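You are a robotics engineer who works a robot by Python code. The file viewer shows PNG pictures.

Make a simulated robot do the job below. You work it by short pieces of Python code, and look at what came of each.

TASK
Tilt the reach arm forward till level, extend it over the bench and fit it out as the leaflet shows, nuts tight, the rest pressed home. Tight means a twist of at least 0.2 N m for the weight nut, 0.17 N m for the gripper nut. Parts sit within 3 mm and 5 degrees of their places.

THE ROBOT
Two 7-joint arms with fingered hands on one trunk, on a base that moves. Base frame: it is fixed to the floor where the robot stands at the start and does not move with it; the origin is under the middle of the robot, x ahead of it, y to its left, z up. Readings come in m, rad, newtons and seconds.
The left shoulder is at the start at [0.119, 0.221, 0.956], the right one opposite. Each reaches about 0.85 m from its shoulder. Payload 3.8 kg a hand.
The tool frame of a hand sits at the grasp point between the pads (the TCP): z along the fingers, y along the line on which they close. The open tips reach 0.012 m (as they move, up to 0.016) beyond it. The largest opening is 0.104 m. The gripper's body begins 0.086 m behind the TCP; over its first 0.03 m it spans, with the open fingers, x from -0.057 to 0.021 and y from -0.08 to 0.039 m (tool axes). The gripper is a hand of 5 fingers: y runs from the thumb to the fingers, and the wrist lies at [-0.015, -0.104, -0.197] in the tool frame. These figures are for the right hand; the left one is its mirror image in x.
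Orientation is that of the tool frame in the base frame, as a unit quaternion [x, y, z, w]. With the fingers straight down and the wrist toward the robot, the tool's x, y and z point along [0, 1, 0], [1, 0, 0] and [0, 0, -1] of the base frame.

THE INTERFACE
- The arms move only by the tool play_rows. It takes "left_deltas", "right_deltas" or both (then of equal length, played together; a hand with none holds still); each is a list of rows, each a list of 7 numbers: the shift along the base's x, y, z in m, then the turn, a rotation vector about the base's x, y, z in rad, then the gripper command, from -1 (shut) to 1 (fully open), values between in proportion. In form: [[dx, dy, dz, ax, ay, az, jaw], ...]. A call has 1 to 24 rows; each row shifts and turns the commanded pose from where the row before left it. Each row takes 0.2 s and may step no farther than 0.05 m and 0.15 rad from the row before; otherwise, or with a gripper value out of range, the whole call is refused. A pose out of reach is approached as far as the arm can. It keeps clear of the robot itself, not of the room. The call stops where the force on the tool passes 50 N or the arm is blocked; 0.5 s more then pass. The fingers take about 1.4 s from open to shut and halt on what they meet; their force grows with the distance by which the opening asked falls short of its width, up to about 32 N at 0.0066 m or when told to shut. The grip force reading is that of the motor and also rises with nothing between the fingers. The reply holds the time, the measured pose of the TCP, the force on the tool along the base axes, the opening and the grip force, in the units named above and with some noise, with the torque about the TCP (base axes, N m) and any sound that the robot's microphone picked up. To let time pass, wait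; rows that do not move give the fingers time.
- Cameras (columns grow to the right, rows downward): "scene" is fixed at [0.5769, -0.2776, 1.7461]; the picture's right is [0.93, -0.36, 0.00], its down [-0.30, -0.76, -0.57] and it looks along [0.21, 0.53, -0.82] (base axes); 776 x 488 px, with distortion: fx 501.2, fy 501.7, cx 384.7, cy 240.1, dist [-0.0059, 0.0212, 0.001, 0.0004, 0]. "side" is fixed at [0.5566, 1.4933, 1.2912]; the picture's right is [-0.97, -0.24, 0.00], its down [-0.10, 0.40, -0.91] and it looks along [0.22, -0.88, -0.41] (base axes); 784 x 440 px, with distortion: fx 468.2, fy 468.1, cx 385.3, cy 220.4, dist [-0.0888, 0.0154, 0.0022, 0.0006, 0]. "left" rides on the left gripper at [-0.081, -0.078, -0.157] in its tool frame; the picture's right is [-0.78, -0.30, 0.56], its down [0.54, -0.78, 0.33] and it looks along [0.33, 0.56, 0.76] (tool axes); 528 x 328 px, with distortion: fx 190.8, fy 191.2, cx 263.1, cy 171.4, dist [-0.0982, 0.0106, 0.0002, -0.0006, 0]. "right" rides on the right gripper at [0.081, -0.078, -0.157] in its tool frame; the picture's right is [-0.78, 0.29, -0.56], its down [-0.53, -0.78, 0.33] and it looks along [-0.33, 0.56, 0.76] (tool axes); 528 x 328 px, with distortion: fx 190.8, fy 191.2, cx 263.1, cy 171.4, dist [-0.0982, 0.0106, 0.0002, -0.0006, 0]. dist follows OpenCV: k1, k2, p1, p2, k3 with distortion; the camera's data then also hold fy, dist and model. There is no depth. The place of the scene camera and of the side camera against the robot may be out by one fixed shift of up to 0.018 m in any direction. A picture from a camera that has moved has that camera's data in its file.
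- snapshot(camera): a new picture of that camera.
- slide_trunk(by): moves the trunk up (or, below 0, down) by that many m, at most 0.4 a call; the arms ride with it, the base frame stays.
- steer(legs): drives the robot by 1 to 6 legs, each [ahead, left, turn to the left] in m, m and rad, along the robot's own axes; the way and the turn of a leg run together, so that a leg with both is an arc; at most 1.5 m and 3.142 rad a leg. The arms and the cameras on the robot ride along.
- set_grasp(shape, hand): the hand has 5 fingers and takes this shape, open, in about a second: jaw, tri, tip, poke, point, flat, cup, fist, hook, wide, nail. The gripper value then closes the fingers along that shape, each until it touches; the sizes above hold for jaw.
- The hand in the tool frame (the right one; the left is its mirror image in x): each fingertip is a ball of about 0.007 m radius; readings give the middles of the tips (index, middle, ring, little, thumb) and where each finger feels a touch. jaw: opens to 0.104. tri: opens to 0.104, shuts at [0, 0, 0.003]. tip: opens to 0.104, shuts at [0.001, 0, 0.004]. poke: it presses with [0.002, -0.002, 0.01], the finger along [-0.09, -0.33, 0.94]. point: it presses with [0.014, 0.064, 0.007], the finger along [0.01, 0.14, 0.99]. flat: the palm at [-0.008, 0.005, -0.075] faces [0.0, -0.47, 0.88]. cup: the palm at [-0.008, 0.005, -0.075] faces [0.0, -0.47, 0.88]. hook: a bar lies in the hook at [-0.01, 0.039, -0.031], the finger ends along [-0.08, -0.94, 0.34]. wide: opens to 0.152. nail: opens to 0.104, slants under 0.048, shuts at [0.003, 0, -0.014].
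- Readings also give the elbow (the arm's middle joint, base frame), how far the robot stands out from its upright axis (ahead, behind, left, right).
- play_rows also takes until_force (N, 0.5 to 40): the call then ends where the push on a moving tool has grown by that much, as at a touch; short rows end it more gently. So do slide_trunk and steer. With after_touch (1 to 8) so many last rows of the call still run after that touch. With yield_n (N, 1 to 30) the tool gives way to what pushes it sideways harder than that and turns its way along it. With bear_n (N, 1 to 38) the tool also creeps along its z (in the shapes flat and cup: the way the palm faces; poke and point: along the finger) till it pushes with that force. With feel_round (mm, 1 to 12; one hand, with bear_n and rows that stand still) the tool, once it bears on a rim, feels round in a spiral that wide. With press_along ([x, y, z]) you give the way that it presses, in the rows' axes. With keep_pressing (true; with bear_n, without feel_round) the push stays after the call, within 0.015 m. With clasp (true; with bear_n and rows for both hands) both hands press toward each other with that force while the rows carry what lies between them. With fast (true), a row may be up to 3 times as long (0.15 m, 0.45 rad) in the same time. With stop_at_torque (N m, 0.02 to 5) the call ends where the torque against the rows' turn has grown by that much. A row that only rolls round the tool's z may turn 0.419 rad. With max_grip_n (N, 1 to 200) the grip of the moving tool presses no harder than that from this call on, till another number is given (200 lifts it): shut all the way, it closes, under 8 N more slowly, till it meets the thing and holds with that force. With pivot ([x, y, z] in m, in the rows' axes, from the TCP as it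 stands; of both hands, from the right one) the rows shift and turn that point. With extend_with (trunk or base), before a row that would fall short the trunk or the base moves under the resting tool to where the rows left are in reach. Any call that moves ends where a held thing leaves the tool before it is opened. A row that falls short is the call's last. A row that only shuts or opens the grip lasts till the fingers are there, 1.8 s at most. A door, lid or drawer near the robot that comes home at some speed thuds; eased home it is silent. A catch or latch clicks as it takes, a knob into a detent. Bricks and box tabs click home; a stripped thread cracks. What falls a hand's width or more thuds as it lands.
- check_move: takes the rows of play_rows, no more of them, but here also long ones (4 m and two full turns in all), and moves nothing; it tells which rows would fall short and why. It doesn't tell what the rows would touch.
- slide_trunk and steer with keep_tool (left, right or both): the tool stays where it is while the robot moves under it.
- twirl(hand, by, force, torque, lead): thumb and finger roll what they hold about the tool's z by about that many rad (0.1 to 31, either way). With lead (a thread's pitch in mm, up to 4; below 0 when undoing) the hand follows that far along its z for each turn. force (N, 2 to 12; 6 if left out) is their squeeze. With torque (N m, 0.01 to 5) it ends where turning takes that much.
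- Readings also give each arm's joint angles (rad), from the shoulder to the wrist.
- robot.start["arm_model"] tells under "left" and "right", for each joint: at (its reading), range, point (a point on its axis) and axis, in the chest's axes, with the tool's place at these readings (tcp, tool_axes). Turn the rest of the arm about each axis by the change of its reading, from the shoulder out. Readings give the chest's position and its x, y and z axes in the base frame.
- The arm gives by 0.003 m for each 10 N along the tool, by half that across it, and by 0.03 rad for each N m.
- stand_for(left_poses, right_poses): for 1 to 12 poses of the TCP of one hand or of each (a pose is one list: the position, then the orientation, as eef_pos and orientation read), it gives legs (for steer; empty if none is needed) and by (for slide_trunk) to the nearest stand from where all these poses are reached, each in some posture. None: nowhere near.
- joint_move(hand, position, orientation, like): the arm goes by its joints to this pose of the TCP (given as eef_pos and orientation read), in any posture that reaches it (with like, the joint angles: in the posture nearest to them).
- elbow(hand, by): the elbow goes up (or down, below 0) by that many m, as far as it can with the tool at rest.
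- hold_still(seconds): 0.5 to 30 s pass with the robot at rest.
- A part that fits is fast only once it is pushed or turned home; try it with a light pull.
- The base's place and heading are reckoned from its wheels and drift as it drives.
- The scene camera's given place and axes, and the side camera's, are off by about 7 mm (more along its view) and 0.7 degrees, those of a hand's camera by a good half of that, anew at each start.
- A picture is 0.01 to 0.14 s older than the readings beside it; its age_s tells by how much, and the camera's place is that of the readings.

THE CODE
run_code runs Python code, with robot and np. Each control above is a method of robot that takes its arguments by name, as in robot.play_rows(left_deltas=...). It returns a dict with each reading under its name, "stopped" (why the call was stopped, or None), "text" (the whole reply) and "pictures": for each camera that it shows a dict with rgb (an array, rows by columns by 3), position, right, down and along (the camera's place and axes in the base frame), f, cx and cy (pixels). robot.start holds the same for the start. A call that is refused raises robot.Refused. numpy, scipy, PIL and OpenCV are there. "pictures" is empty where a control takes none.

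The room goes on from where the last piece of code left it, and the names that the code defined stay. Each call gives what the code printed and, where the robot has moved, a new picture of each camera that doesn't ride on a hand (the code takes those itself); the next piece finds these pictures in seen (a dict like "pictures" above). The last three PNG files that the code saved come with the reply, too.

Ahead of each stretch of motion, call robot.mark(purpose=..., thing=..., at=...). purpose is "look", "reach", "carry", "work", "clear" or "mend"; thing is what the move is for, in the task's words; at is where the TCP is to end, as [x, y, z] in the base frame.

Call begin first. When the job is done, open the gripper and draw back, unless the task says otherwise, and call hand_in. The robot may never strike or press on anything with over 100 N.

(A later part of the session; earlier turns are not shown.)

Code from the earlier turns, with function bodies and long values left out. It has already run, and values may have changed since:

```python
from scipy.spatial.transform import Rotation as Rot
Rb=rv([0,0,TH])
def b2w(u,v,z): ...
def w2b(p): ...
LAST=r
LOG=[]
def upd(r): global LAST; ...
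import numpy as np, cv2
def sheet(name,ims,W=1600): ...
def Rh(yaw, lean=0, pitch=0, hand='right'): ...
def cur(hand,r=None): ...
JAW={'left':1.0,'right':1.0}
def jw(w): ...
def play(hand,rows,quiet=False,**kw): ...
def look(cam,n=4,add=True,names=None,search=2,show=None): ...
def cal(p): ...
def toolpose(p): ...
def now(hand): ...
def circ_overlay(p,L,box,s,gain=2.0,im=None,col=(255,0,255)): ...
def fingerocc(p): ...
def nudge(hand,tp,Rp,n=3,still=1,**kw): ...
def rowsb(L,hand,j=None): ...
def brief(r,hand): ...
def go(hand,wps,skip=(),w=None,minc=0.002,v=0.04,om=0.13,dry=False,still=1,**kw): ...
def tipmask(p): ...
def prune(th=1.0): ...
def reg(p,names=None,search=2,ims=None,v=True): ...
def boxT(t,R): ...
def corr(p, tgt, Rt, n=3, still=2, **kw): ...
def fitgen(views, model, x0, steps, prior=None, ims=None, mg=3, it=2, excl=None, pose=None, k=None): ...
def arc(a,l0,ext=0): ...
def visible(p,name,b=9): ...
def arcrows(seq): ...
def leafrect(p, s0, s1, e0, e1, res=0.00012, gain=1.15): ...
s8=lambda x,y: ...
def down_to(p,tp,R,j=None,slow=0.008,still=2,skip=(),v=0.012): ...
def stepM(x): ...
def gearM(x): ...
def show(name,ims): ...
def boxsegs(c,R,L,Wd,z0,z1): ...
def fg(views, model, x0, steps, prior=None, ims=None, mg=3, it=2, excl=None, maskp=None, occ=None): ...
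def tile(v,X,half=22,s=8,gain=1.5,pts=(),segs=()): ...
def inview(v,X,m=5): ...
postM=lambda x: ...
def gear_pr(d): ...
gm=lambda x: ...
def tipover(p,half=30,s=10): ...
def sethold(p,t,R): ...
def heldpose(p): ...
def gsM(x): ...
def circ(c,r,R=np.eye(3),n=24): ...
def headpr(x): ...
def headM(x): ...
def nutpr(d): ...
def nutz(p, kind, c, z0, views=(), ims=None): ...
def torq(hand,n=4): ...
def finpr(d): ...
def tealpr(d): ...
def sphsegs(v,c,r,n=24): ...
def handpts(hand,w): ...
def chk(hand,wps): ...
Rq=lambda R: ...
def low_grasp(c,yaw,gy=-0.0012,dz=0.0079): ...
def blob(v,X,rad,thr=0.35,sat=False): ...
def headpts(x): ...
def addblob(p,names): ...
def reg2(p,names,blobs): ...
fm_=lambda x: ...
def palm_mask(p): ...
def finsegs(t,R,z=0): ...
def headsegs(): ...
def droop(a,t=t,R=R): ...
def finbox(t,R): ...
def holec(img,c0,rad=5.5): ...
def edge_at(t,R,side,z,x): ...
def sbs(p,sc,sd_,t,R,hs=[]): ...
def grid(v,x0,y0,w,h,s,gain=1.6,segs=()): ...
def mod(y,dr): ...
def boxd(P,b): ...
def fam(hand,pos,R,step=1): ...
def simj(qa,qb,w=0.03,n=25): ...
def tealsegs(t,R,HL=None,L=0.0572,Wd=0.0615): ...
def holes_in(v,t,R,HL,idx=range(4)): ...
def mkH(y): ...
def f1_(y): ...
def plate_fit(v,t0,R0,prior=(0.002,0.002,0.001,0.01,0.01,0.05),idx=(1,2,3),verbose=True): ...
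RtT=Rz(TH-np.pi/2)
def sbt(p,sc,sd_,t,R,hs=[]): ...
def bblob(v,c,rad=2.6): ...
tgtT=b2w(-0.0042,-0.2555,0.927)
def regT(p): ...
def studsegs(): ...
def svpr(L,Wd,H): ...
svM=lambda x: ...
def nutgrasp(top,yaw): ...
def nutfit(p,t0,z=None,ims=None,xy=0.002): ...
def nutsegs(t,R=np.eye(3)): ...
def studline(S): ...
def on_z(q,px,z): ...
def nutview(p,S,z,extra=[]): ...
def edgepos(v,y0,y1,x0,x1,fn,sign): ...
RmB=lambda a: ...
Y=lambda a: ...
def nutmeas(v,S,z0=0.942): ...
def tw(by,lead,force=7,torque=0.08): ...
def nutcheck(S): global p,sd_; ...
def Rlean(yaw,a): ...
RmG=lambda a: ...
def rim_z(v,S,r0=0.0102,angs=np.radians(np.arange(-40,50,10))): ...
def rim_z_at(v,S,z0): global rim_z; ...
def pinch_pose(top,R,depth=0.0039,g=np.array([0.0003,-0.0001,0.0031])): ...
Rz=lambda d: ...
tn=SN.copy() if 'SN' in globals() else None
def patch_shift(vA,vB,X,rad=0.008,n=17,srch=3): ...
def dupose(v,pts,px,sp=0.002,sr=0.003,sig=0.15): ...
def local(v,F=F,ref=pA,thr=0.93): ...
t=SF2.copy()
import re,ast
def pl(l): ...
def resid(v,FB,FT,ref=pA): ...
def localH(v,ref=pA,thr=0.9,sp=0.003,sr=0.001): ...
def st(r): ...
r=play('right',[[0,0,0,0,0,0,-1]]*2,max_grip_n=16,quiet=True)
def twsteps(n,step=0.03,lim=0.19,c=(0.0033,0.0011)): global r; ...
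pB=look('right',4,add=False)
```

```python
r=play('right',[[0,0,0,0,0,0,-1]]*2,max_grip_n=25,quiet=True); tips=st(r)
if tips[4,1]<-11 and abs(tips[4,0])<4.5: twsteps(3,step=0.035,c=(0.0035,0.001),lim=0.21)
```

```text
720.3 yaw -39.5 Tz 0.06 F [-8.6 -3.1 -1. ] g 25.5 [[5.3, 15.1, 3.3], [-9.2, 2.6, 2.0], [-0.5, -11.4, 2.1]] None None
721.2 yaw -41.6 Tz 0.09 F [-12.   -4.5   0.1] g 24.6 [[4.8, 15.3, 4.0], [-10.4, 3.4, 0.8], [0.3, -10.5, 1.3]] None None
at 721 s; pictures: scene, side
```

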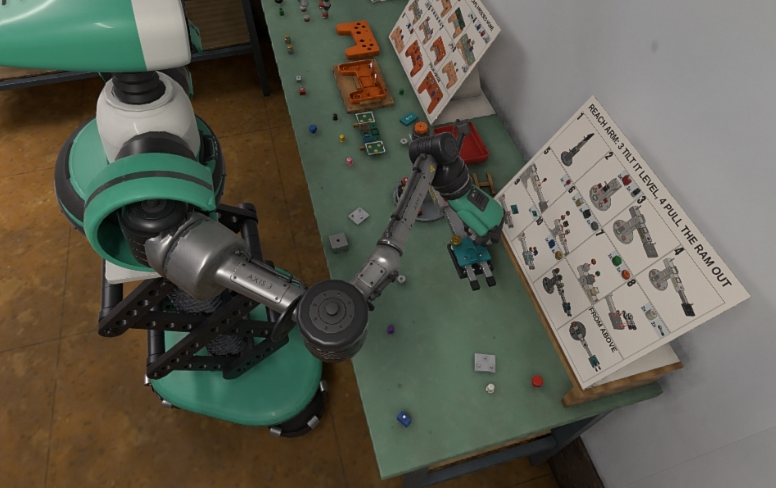

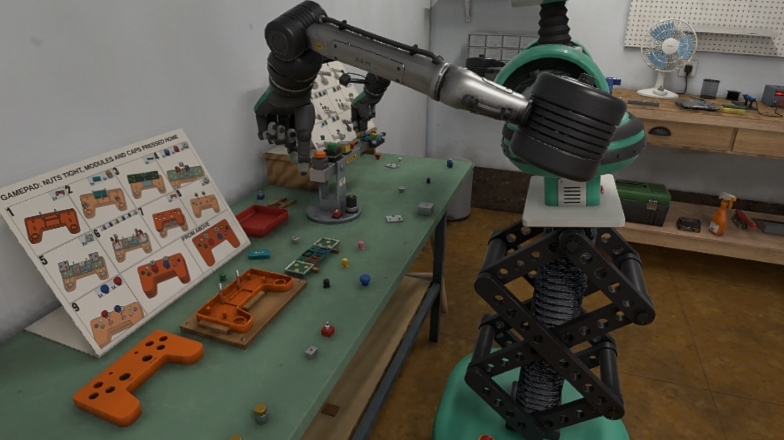

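```python
robot.mark(purpose='mend',thing='second brass gripper nut',at=[float(v_) for v_ in cur('right')[0]])
j=jw(0.030)
r=play('right',[[0,0,0,0,0,0,j]]*2); print(np.round(np.array(r['right_fingertips'])*1e3,1).tolist())
for l in LOG:
    d=pl(l)
    try: tt=float(d['time_s'])
    except: continue
    if 335<tt<385:
        for h in ('right','left'):
            P=w2b(np.array(ast.literal_eval(d[h+'_eef_pos'])))
            if abs(P[0])<0.02 and abs(P[1]-0.06)<0.02 and P[2]<0.975:
                R=Rot.from_quat(ast.literal_eval(d[h+'_orientation'])).as_matrix(); y=R[:,1]@Rb
                tips=np.array(ast.literal_eval(d[h+'_fingertips']))[[0,4]]*1e3
                print(tt,h,d[h+'_shape'],np.round(P,4),'yaw %.0f'%np.degrees(np.arctan2(y[1],y[0])),'F',np.round(np.array(ast.literal_eval(d[h+'_wrist_force']))@R,1),'Tz',ast.literal_eval(d[h+'_ft_torque'])[2],'w',d[h+'_gripper_width'],'g',d[h+'_finger_force'],np.round(tips,1).tolist(),d.get('stopped','')[:60])
```

```text
right t 722.7  | b [ 0.0121 -0.2342  0.9399] yaw -41.6 z [-0.008 -0.002 -1.   ] F [ 0.2 -0.7 -0.6] Fm [-4.2 -3.9  0. ] T [0.01 0.01 0.  ] w 0.0322 g 0.0 tips [[8.0, 21.8, 3.5], [0.1, -23.5, 2.7]] elb [-0.3  -0.41  1.11] q [ 1.55  0.87 -1.36  1.79  0.83 -1.7   1.56]
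[[8.0, 21.8, 3.5], [-8.4, 22.4, 3.4], [-26.0, -7.6, -55.7], [-35.5, -8.0, -61.8], [0.1, -23.5, 2.7]]
353.7 left tip [-0.0108  0.0442  0.9702] yaw -26 F [ 0.1  0.  -0.1] Tz 0.02 w 0.0417 g 0.0 [[0.6, 27.6, 4.1], [-0.1, -30.4, 2.8]] it turns too hard, or the strokes slip, at about 0.23 N m
355.2 left tip [-0.0047  0.0627  0.9621] yaw -27 F [-0.1  0.1 -0.2] Tz 0.04 w 0.0386 g 0.1 [[0.3, 26.7, 4.4], [-0.2, -27.9, 3.1]] 
357.5 left tip [-0.0029  0.0605  0.9615] yaw -27 F [-0.8 -0.8  0.3] Tz 0.02 w 0.0209 g 12.9 [[-1.1, 16.1, 4.2], [-0.2, -20.1, 3.0]] 
358.8 left tip [-0.0033  0.0601  0.9615] yaw -27 F [-2.  -0.2 -0.1] Tz -0.02 w 0.0207 g 16.4 [[-0.4, 15.9, 4.4], [-0.2, -20.1, 3.0]] 
365.1 left tip [-0.0055  0.0604  0.9632] yaw -54 F [-1.  -2.7  0.6] Tz 0.26 w 0.0193 g 32.0 [[-0.4, 15.9, 4.4], [-0.2, -18.9, 2.5]] 
365.3 left tip [-0.0055  0.0605  0.9632] yaw -54 F [-1.4 -1.5  0.4] Tz 0.25 w 0.0193 g 31.9 [[-0.4, 15.9, 4.4], [-0.2, -18.9, 2.5]] 
365.6 left tip [-0.0055  0.0605  0.9632] yaw -54 F [-0.6 -1.8  1.5] Tz 0.26 w 0.0193 g 32.0 [[-0.4, 15.9, 4.4], [-0.2, -18.9, 2.5]] 
365.9 left tip [-0.0056  0.0604  0.9632] yaw -54 F [-2.5 -1.7 -1.5] Tz 0.25 w 0.0193 g 31.9 [[-0.4, 15.9, 4.4], [-0.2, -18.9, 2.5]] 
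366.2 left tip [-0.0057  0.0603  0.9632] yaw -54 F [-2.  -1.5  0.2] Tz 0.3 w 0.0193 g 31.9 [[-0.4, 15.9, 4.4], [-0.2, -18.9, 2.5]] 
367.9 left tip [-0.0051  0.0603  0.963 ] yaw -54 F [-0.3 -0.2  0.3] Tz -0.01 w 0.0429 g 0.1 [[0.2, 27.5, 4.0], [-0.5, -29.2, 3.2]]
at 723 s; pictures: scene, side
```

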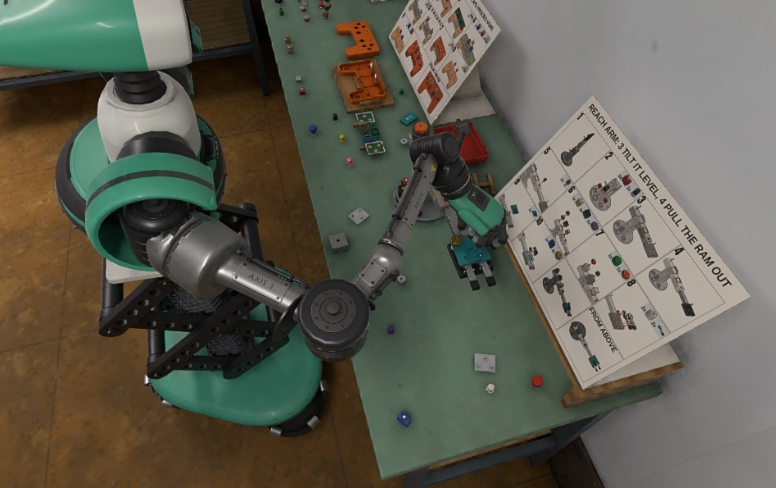

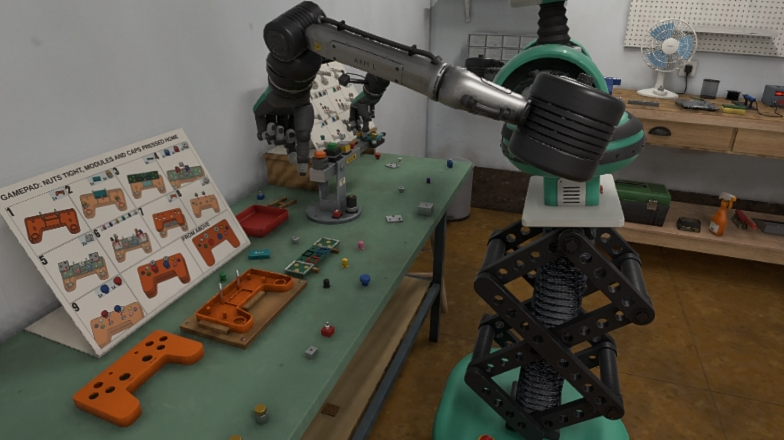

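```python
print(cur('right')[0], LAST['time_s'], [ (round(a['range'][0],2),round(a['range'][1],2)) for a in robot.start['arm_model']['right']['joints']] if 'joints' in robot.start['arm_model']['right'] else robot.start['arm_model']['right'].keys())
robot.mark(purpose='mend',thing='second brass gripper nut',at=[float(v_) for v_ in b2w(0.018,-0.233,0.9585)])
j=jw(0.030)
p0,R0=cur('right'); w=Rot.from_matrix(Rh(-26)@R0.T).as_rotvec()
rows=rowsb([(0,0,0.006),(0,0,0.011)],'right',j)
for a in(0.35,0.4,0.25): rows.append([float(v_) for v_ in np.r_[Rb@np.array([0.004*a,0.001*a,0.012*a]),w*a,j]])
r=play('right',rows)
r=robot.set_grasp(shape='tip',hand='right'); upd(r); JAW['right']=1.0; brief(r,'right')
pB=look('right',4,add=False); x,qq=localH(pB)
sheet('a.png',[tile(pB,tgtT,55,7,1.8,segs=nutsegs(t-x[:3])+nutsegs(tn-x[:3])+tealsegs(tgtT-x[:3],RtT))])
```

```text
[0.9548 0.1719 0.9399] 722.7 dict_keys(['at', 'range', 'point', 'axis', 'slides', 'tcp', 'tool_axes'])
right t 724.2  | b [ 0.0203 -0.2327  0.9696] yaw -25.8 z [ 0.006  0.002 -1.   ] F [-0.3  0.5  0.9]  T [ 0.02  0.04 -0.04] w 0.0321 g 0.0 tips [[8.0, 21.8, 3.5], [-0.1, -22.5, 2.9]] elb [-0.31 -0.43  1.11] q [ 1.57  0.94 -1.3   1.82  0.89 -1.56  1.28]
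right t 725.1  | b [ 0.0204 -0.2325  0.9697] yaw -25.9 z [ 0.003  0.002 -1.   ] F [-0.3  0.6  0.4]  T [-0.04  0.03  0.  ] w 0.1014 g 0.0 tips [[0.5, 55.9, 2.7], [-0.2, -59.5, 1.6]] elb [-0.31 -0.44  1.12] q [ 1.57  0.94 -1.3   1.82  0.89 -1.56  1.28]
[('headcorner', np.float64(0.97)), ('headcorner2', np.float64(0.95))] [ 0.42 -2.77  2.72] [-0.  -0.1 -0.1] rms 0.04
tool in head frame [ 0.0206 -0.2341  0.9732] picture reading [ 0.0202 -0.2314  0.9705] move reading [ 0.0204 -0.2325  0.9697]
at 725 s; pictures: scene, side, a.png
```

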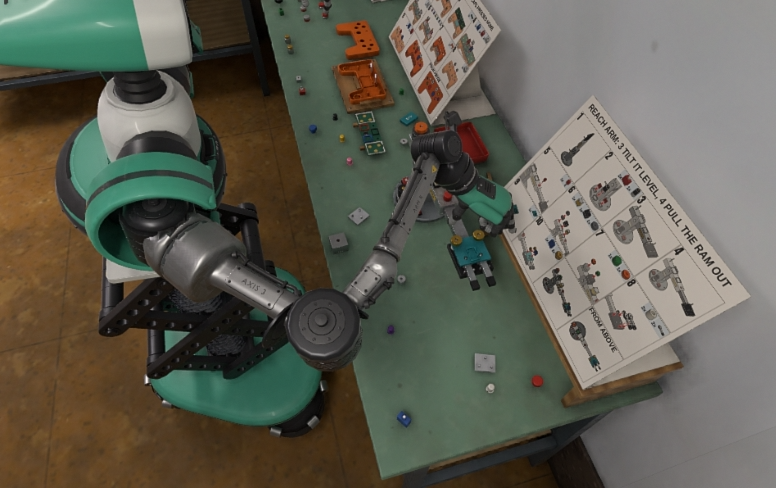

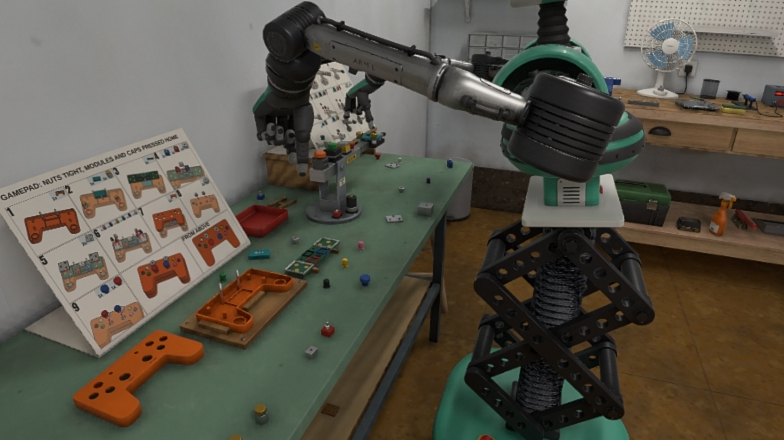

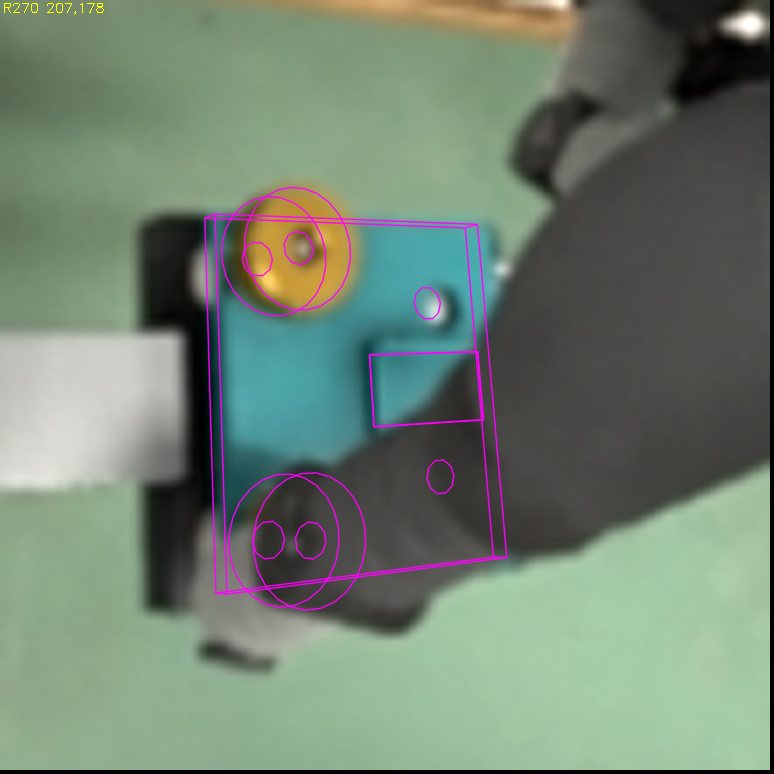

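```python
print(robot.start['arm_model']['right']['range'])
nx=on_z(cal(pB),[249.9,212.8],0.9415); t0_,R0_=toolpose(pB); print(np.round(w2b(nx),4),np.round(w2b(t0_),4))
goal=nx-Rh(-26)@np.array([0,0.0003,0]); goal[2]=0.9570; d=goal-t0_
w=Rot.from_matrix(Rh(-26)@R0_.T).as_rotvec()
j=jw(0.029)
rows=[[float(v_) for v_ in np.r_[d[0]*a,d[1]*a,d[2]*b,w*a,j]] for a,b in[(0.2,0),(0.3,0.05),(0.3,0.1),(0.2,0.2),(0,0.35),(0,0.3)]]+[[0,0,0,0,0,0,j]]*2
r=play('right',rows)
pB=look('right',4,add=False); x,qq=localH(pB)
sheet('a.png',[tile(pB,t,26,14,1.8,segs=nutsegs(t-x[:3])),tile(pB,t,26,14,1.8)])
```

```text
[[-1.15192, 2.96706], [-0.40143, 2.56563], [-2.56563, 2.56563], [0.03491, 2.51327], [-2.86234, 2.86234], [-2.00713, 2.00713], [-3.00197, 3.00197]]
[ 0.0179 -0.2315  0.9415] [ 0.0202 -0.2314  0.9705]
right t 727.0  | b [ 0.0174 -0.2323  0.9557] yaw -25.9 z [ 0.003  0.002 -1.   ] F [ 0.  -1.2 -0.4] Fm [-0.2  0.   0.1] T [-0.02 -0.02  0.02] w 0.027 g 0.0 tips [[-0.3, 22.0, 4.4], [-0.5, -22.9, 2.8]] elb [-0.31 -0.44  1.11] q [ 1.54  0.95 -1.31  1.84  0.87 -1.54  1.3 ]
[('headcorner', np.float64(0.97)), ('headcorner2', np.float64(0.99)), ('ramroot', np.float64(0.9))] [ 0.44 -2.34  1.37] [-0.  -0.1 -0.9] rms 0.51
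tool in head frame [ 0.0185 -0.2349  0.9576] picture reading [ 0.0181 -0.2326  0.9562] move reading [ 0.0174 -0.2323  0.9557]
at 727 s; pictures: scene, side, a.png
```

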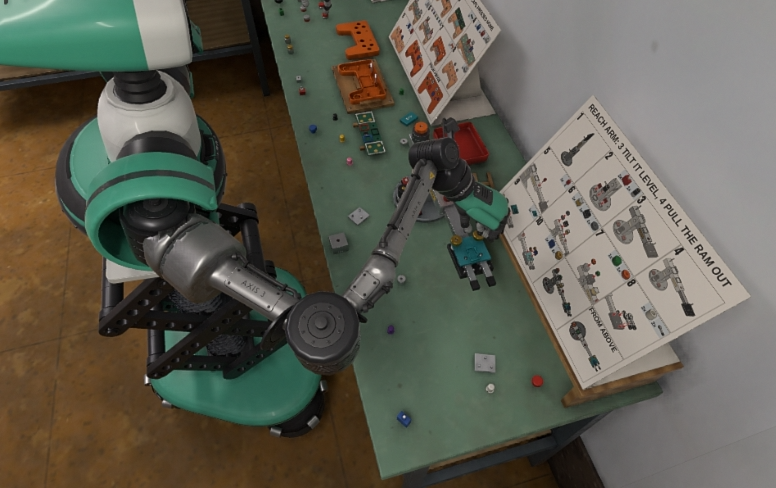

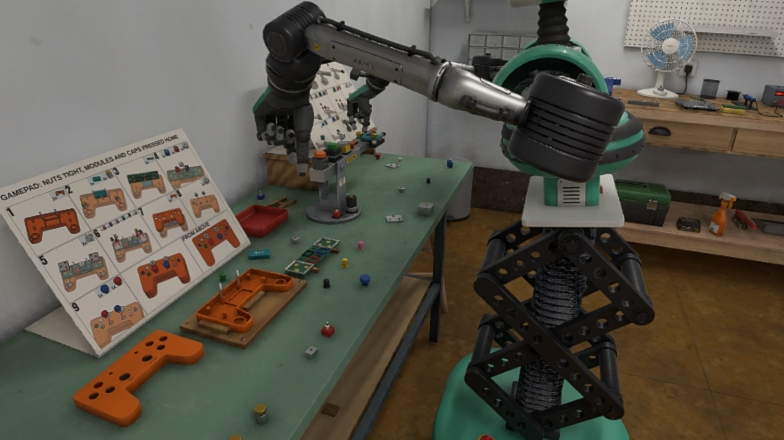

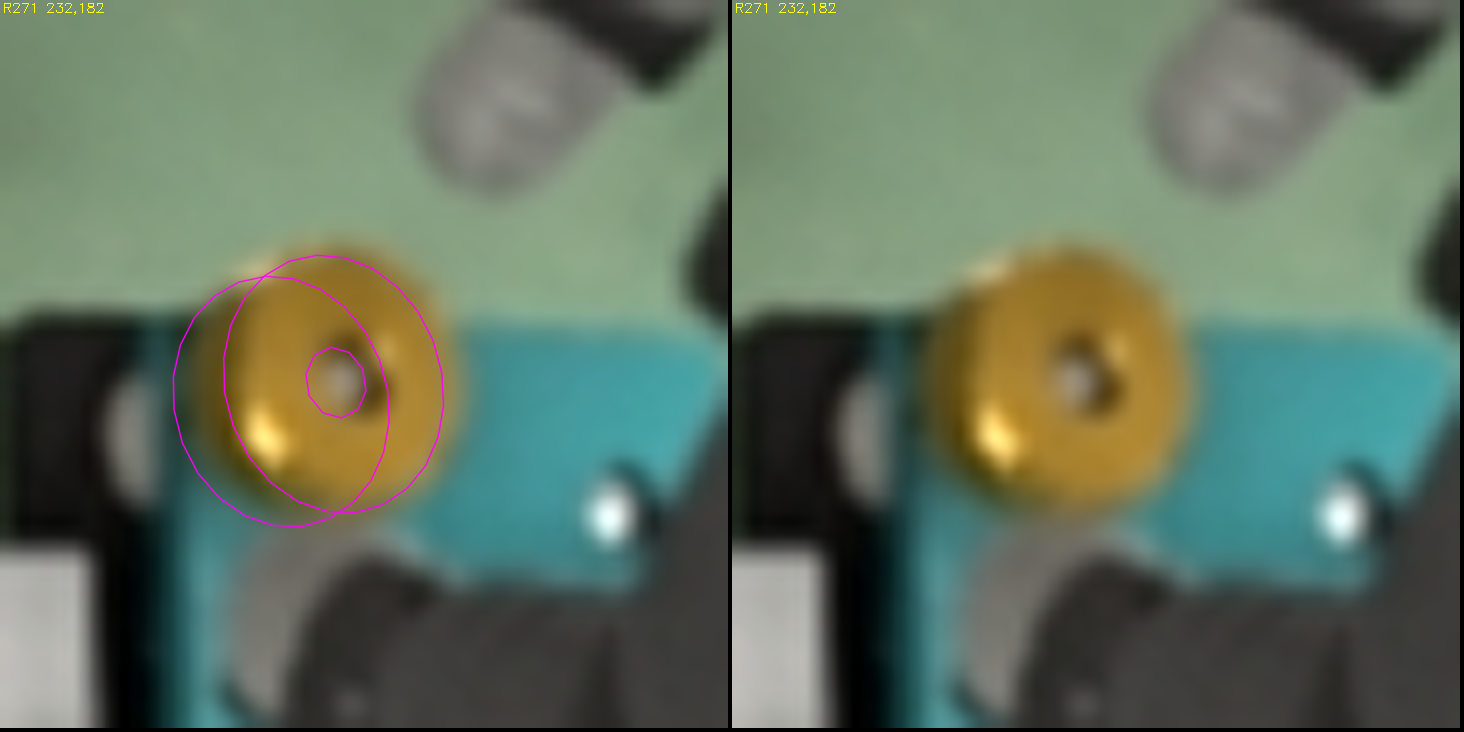

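```python
t0_,R0_=toolpose(pB); nx=on_z(cal(pB),[256.5,208.5],t0_[2]-0.0155); print(np.round(R0_.T@(nx-t0_)*1e3,1))
d=nx-R0_@np.array([0,0.0003,0])-t0_; print(np.round(Rb.T@d*1e3,1))
rows=[[float(v_) for v_ in np.r_[d[0]*a,d[1]*a,d[2]*b,0,0,0,j]] for a,b in[(0.6,0.2),(0.4,0.3),(0,0.3),(0,0.2)]]+[[0,0,0,0,0,0,j]]*2
r=play('right',rows)
pB=look('right',4,add=False)
a0=[263.8,205.8]
X0=on_z(cal(pB),a0,toolpose(pB)[0][2])
sheet('a.png',[tile(pB,X0,24,15,1.8,segs=nutsegs(X0)),tile(pB,X0,24,15,1.8)])
```

```text
[-0.8  0.7 15.5]
[  0.1  -0.8 -15.5]
right t 728.3  | b [ 0.0184 -0.2331  0.9413] yaw -25.9 z [ 0.003  0.002 -1.   ] F [-0.2 -0.1 -0.4] Fm [-0.2 -0.1  0.4] T [-0.02  0.01 -0.02] w 0.0268 g 0.0 tips [[-0.3, 22.0, 4.4], [-0.7, -21.2, 3.3]] elb [-0.32 -0.44  1.1 ] q [ 1.52  0.95 -1.32  1.84  0.85 -1.52  1.32]
at 728 s; pictures: scene, side, a.png
```

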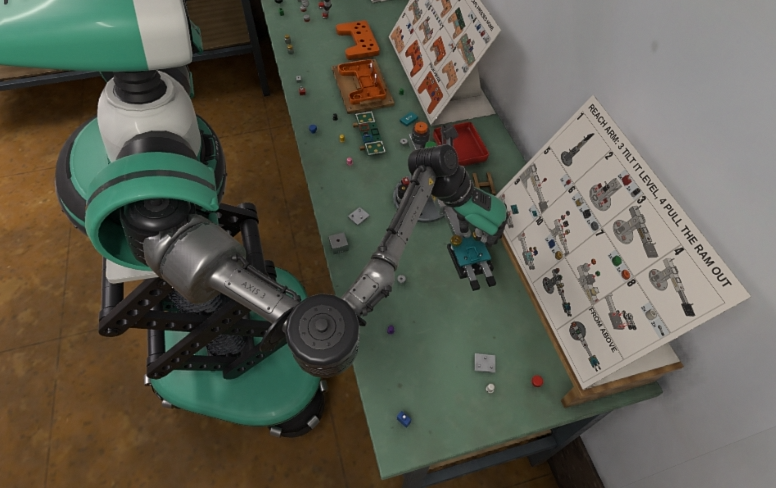

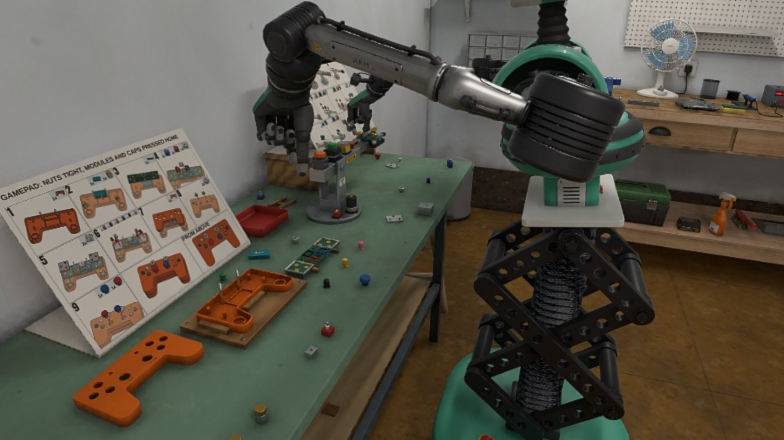

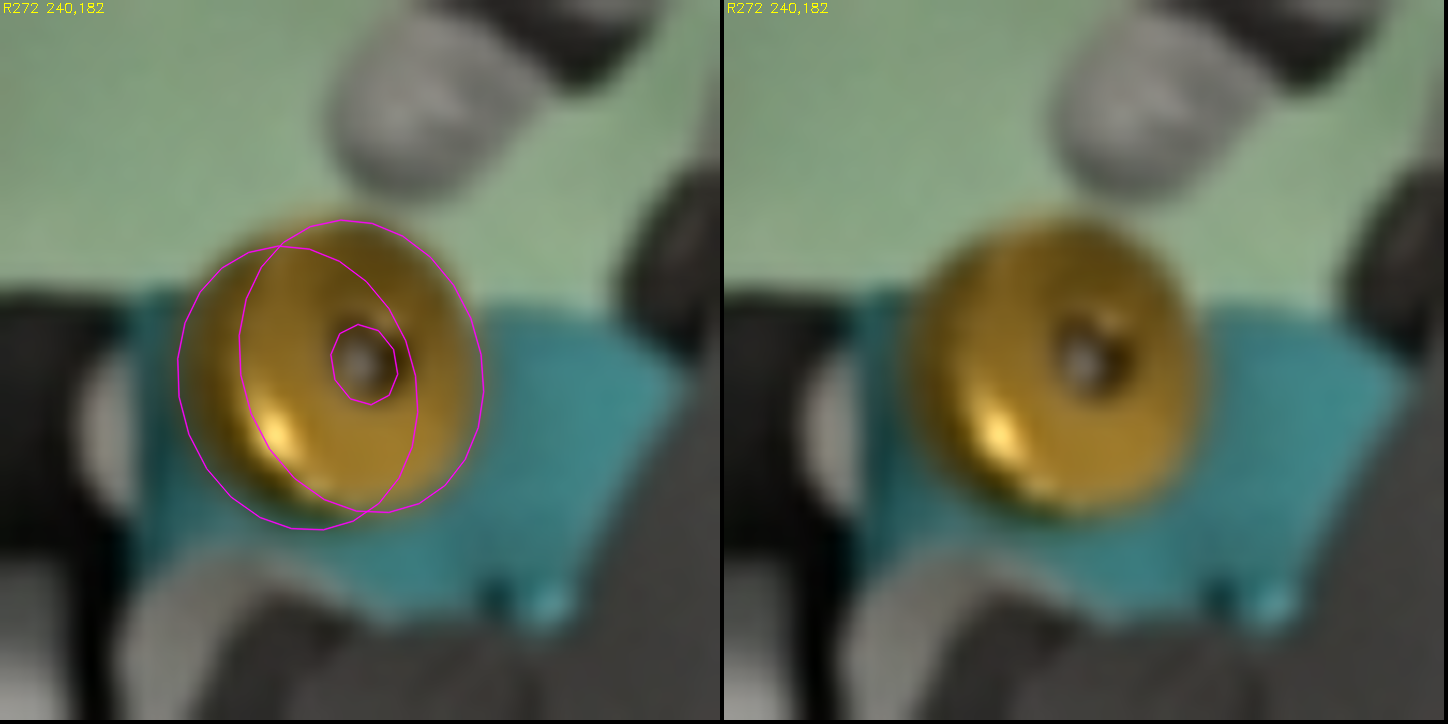

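```python
robot.mark(purpose='work',thing='second brass gripper nut',at=[float(v_) for v_ in cur('right')[0]])
def st(r):
    tips=np.array(r['right_fingertips'])*1e3; R=Rot.from_quat(r['right_orientation']).as_matrix(); y=R[:,1]@Rb
    print(r['time_s'],np.round(w2b(np.array(r['right_eef_pos'])),4),'yaw %.1f'%np.degrees(np.arctan2(y[1],y[0])),'Tz',r['right_ft_torque'][2],'F',np.round(np.array(r['right_wrist_force'])@R,1),'g',r['right_finger_force'],np.round(tips[[0,4]],1).tolist(),[None if a is None else np.round(np.array(a)*1e3,1).tolist() for a in (r.get('right_touch') or [None]*5)[::4]],r['stopped'] or '',r.get('heard') or '')
    return tips
r=play('right',[[0,0,-0.0005,0,0,0,j]]+[[0,0,0,0,0,0,-1]]*3,max_grip_n=6,quiet=True); tips=st(r)
for g_ in(16,26,32):
    if not(tips[4,1]<-12.5 and abs(tips[4,0])<3): break
    r=play('right',[[0,0,0,0,0,0,-1]]*2,max_grip_n=g_,quiet=True); tips=st(r)
```

```text
730.2 [ 0.0187 -0.2329  0.94  ] yaw -25.9 Tz 0.0 F [ 0.1  0.8 -0.1] g 5.8 [[0.9, 11.0, 3.7], [0.3, -13.1, 2.6]] [[0.3, 10.6, 4.0], [0.1, -10.0, 2.8]]  
731.1 [ 0.0163 -0.2237  0.9405] yaw -25.7 Tz 0.04 F [11.5 -7.7  0.3] g 15.9 [[5.2, -2.5, -1.2], [-1.4, -4.2, 0.8]] [[1.2, 0.2, 3.6], None]
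at 731 s; pictures: scene, side
```

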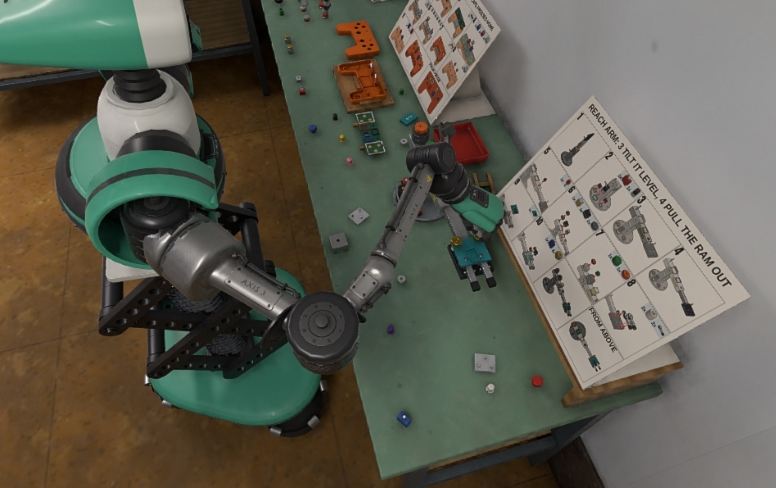

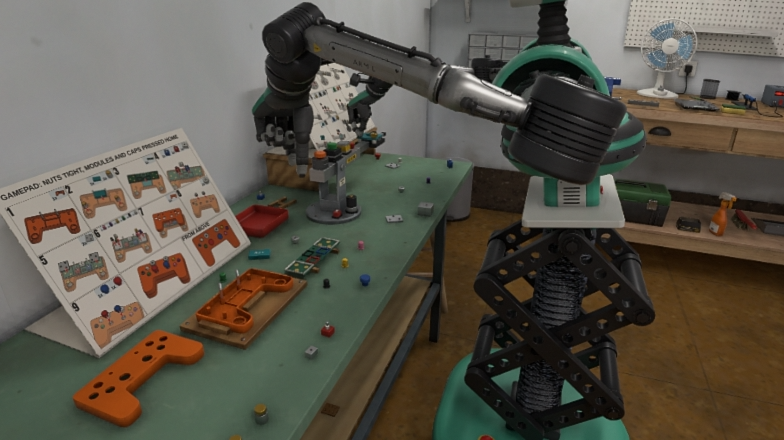

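```python
for l in LOG[-3:]:
    d=pl(l); print(d['time_s'],d['right_gripper_width'],d['right_finger_force'],d.get('right_mean force'))
robot.mark(purpose='mend',thing='second brass gripper nut',at=[float(v_) for v_ in b2w(0.0185,-0.233,0.957)])
j=jw(0.029)
rows=rowsb([(0.0003,0.001,0.004),(0,0,0.008)],'right',-1)+rowsb([(0.0005,-0.002,0.004),(0.0008,-0.004,0.0),(0.0007,-0.003,0),(0,0,0),(0,0,0)],'right',j)
r=play('right',rows)
pB=look('right',4,add=False); x,qq=localH(pB)
sheet('a.png',[tile(pB,t,26,14,1.8),tile(pB,tgtT,55,6.6,1.8,segs=nutsegs(t-x[:3])+nutsegs(tn-x[:3])+tealsegs(tgtT-x[:3],RtT))])
```

```text
728.3 0.0268 0.0 [-0.17, -0.09, 0.39]
730.2 0.0093 5.8 [0.21, -0.33, 0.13]
731.1 0.0053 15.9 [-1.24, 4.55, 0.24]
right t 732.9  | b [ 0.0208 -0.2412  0.9564] yaw -26.3 z [ 0.004  0.005 -1.   ] F [0.1 0.4 0.4] Fm [0.1 0.4 0.1] T [ 0.01 -0.01  0.  ] w 0.0311 g 0.1 tips [[0.2, 21.9, 3.5], [1.0, -23.2, 3.1]] elb [-0.32 -0.44  1.11] q [ 1.57  0.96 -1.33  1.83  0.89 -1.52  1.29]
[('headcorner', np.float64(0.97)), ('headcorner2', np.float64(0.98))] [-1.34 -0.19  2.64] [ 0.  -0.2 -0.4] rms 0.12
tool in head frame [ 0.0205 -0.241   0.9589] picture reading [ 0.0218 -0.2408  0.9563] move reading [ 0.0208 -0.2412  0.9564]
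at 733 s; pictures: scene, side, a.png
```

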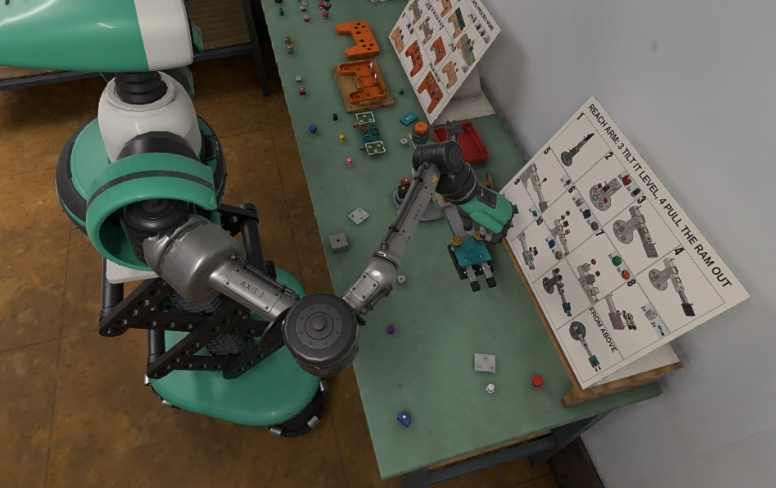

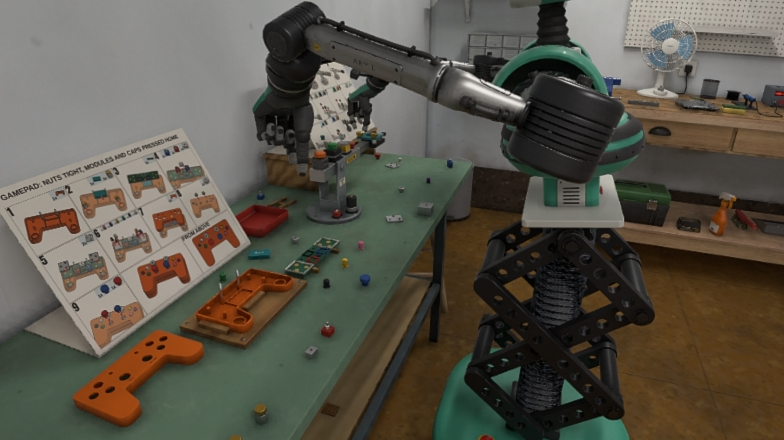

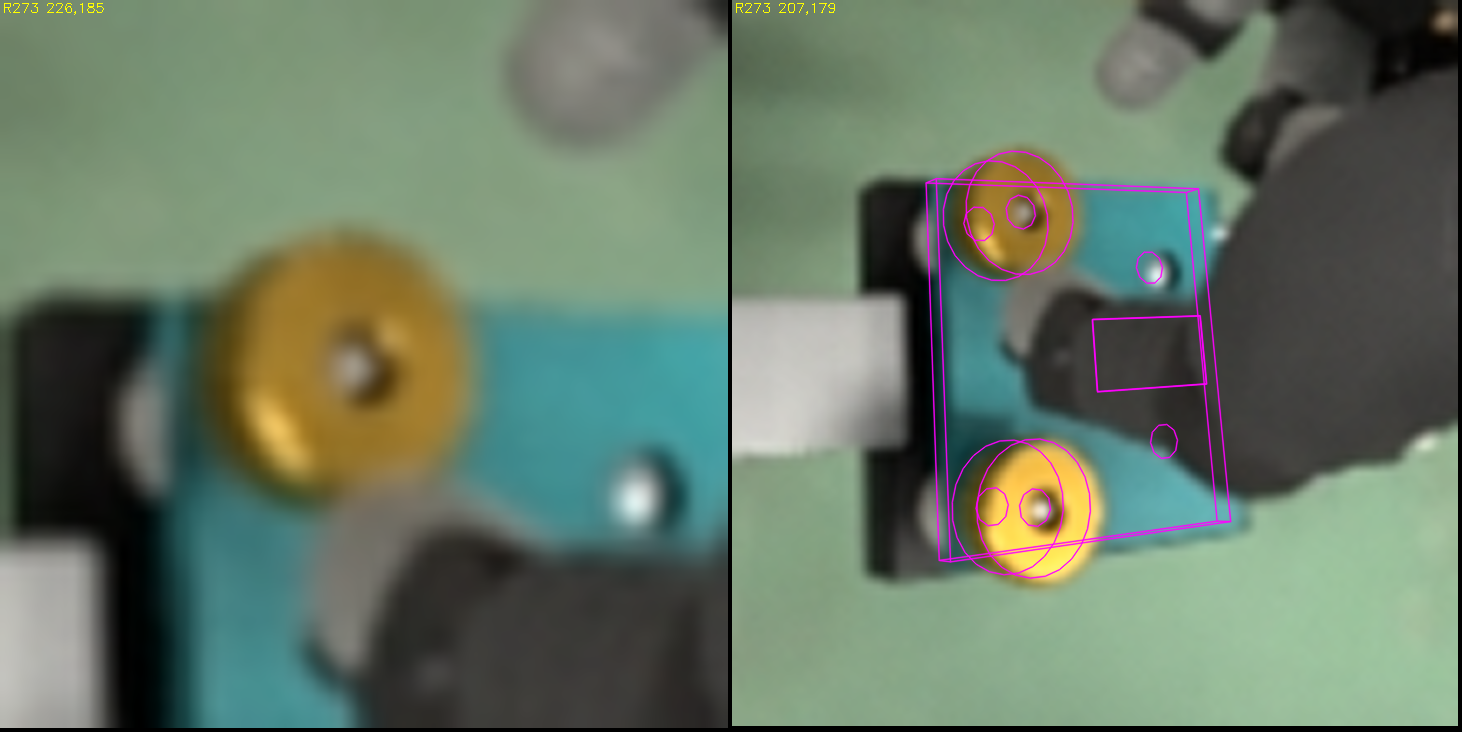

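```python
j=jw(0.029)
wps=[(b2w(0.0187,-0.2375,0.968),Rh(20),j),(b2w(0.0187,-0.2355,0.968),Rh(70),j),(b2w(0.0187,-0.2352,0.957),Rh(98),j)]
rows=go('right',wps,dry=True,om=0.14); print(len(rows))
print(robot.check_move(right_deltas=[[0,0,0,0,0,float(np.radians(98+26.3)/2),j]]*2+[[0,0,-0.016,0,0,0,j],[0,0,0,0,0,-0.6,j]])['text'])
```

```text
rows 17 clear [('studF', 11.0), ('nutN', 15.0), ('tealp', 19.2), ('ssk', 20.8)] ik [0.69, 0.68, 0.76, 0.94, 0.76, 0.55, 0.52]
check: every row is in reach
right fingertips at the last pose, as now bent (base frame): [[0.958, 0.192, 0.953], [0.968, 0.166, 1.005], [0.984, 0.164, 1.013], [0.995, 0.163, 1.019], [0.96, 0.147, 0.954]]
18
every row is in reach
right fingertips at the last pose, as now bent (base frame): [[0.974, 0.183, 0.937], [0.968, 0.156, 0.989], [0.979, 0.145, 0.997], [0.988, 0.138, 1.003], [0.95, 0.145, 0.938]]
at 733 s; pictures: scene, side
```

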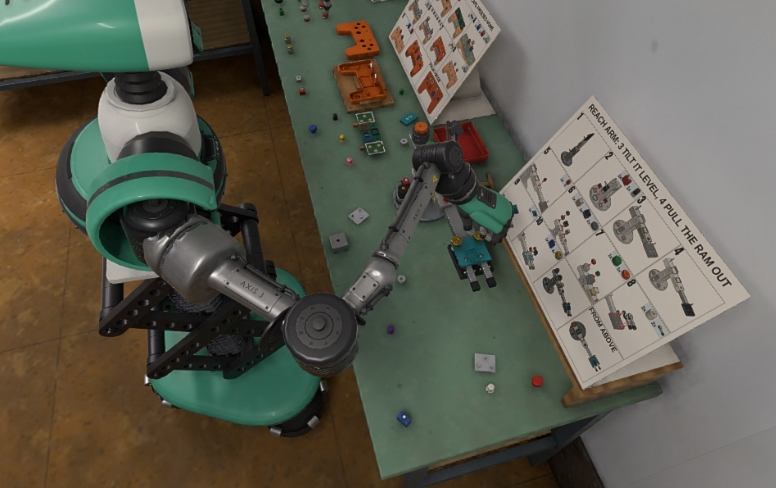

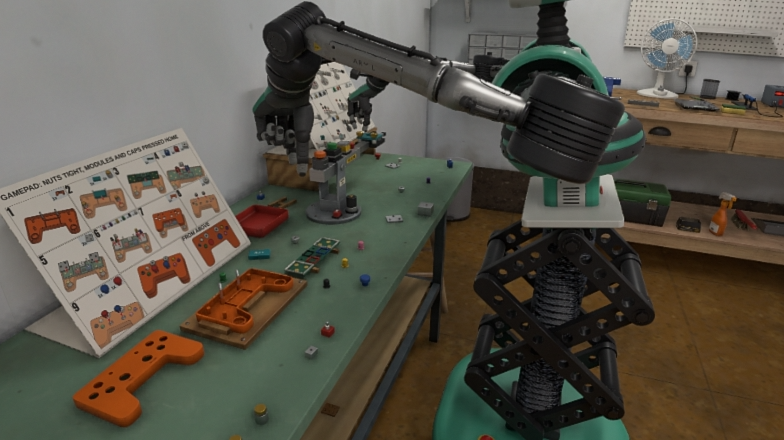

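```python
r=go('right',wps,om=0.14,still=2)
pB=look('right',4,add=False)
sheet('a.png',[tile(pB,t,26,14,1.8,segs=nutsegs(t)),tile(pB,tgtT,55,6.6,1.8,segs=nutsegs(t)+nutsegs(tn)+tealsegs(tgtT,RtT))])
print(np.round(w2b(toolpose(pB)[0]),4))
```

```text
rows 17 clear [('studF', 11.0), ('nutN', 15.0), ('tealp', 19.2), ('ssk', 20.8)] ik [0.69, 0.68, 0.76, 0.94, 0.76, 0.55, 0.52]
right t 736.9  | b [ 0.0164 -0.2353  0.9563] yaw 98.3 z [ 0.  0. -1.] F [0.  0.9 0.3] Fm [ 0.1 -0.1 -0.3] T [ 0.01 -0.02  0.03] w 0.0311 g 0.1 tips [[0.2, 21.9, 3.5], [1.0, -23.2, 3.1]] elb [-0.27 -0.39  1.1 ] q [ 1.53  0.75 -1.15  1.04  1.94 -1.64 -1.38]
[ 0.0193 -0.2374  0.9565]
at 737 s; pictures: scene, side, a.png
```

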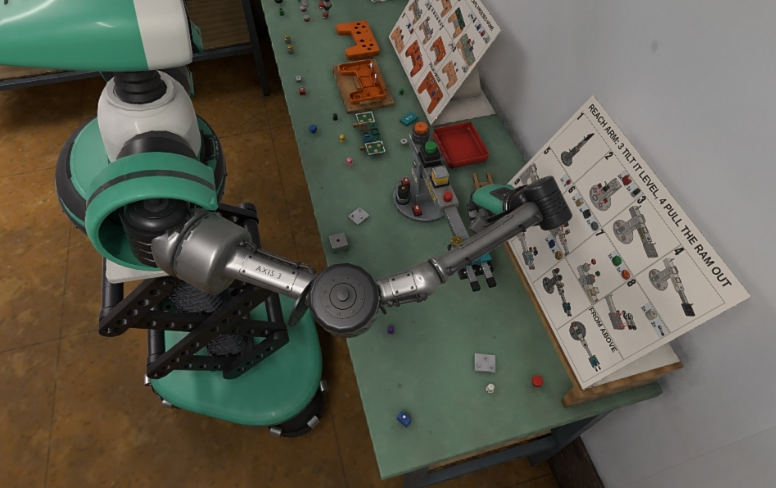

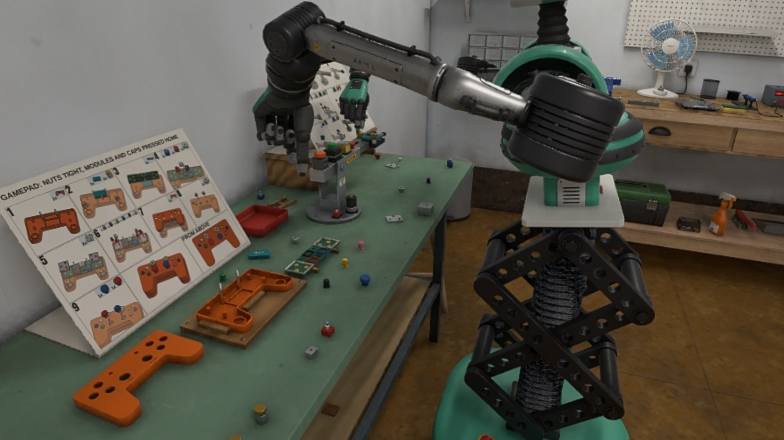

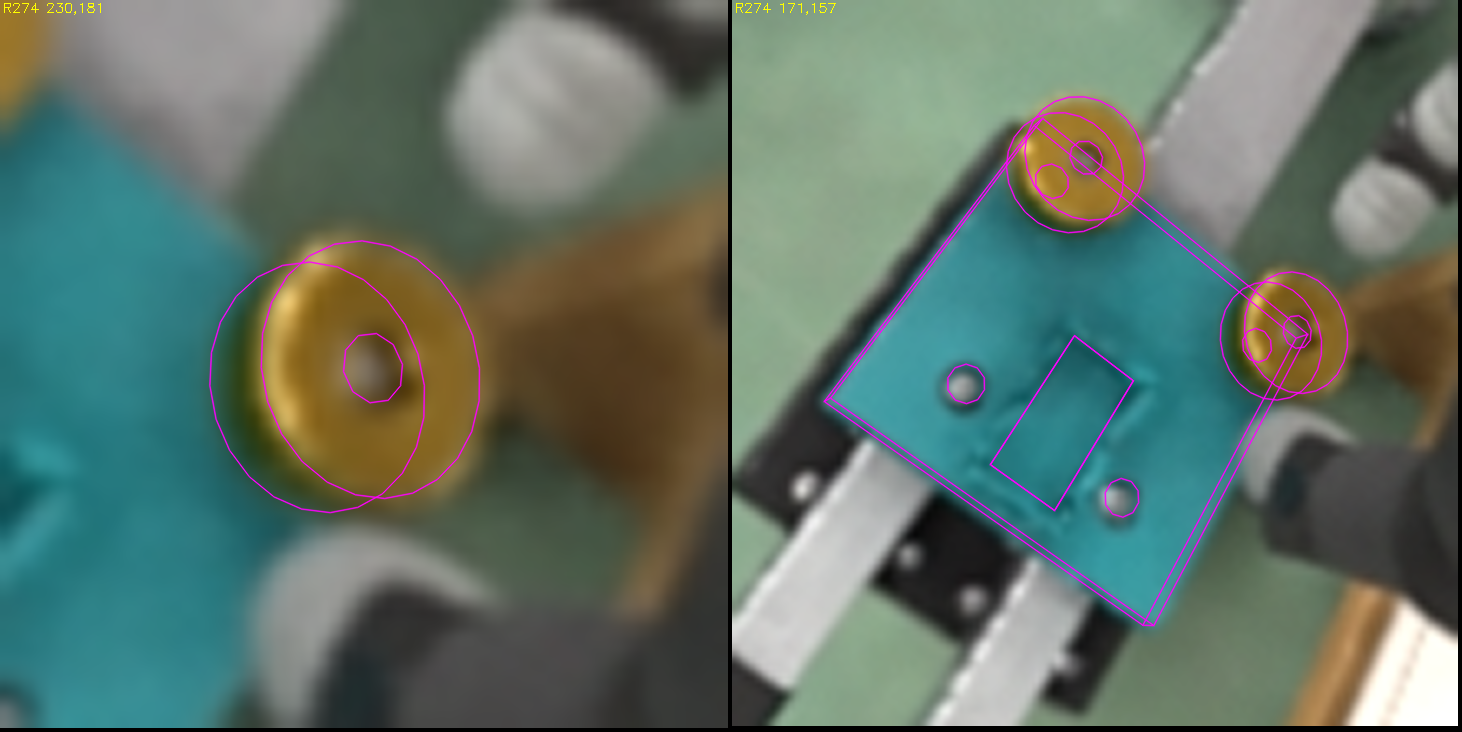

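```python
pSock=pB
t0_,R0_=toolpose(pB); nx=on_z(cal(pB),[256.5,207.1],t0_[2]-0.0155); print(np.round(R0_.T@(nx-t0_)*1e3,1))
d=nx-R0_@np.array([0.0003,0.0003,0])-t0_; print(np.round(Rb.T@d*1e3,1))
rows=[[float(v_) for v_ in np.r_[d[0]*a,d[1]*a,d[2]*b,0,0,0,j]] for a,b in[(0.6,0.2),(0.4,0.3),(0,0.3),(0,0.2)]]+[[0,0,0,0,0,0,j]]*2
r=play('right',rows)
pB=look('right',4,add=False)
X0=on_z(cal(pB),a0,toolpose(pB)[0][2]); print(np.round(w2b(toolpose(pB)[0]),4))
sheet('a.png',[tile(pB,X0,24,15,1.8,segs=nutsegs(X0)),tile(pB,X0,24,15,1.8)])
```

```text
[-0.2  2.1 15.5]
[  0.3   1.9 -15.5]
right t 738.8  | b [ 0.0164 -0.2342  0.9428] yaw 98.1 z [ 0.002  0.    -1.   ] F [ 0.6 -0.1  0.1] Fm [-0.1 -0.2  0. ] T [0.03 0.01 0.  ] w 0.0311 g 0.0 tips [[0.2, 21.9, 3.5], [1.0, -23.2, 3.1]] elb [-0.28 -0.39  1.1 ] q [ 1.51  0.75 -1.15  1.05  1.94 -1.62 -1.39]
[ 0.0187 -0.2356  0.9419]
at 739 s; pictures: scene, side, a.png
```

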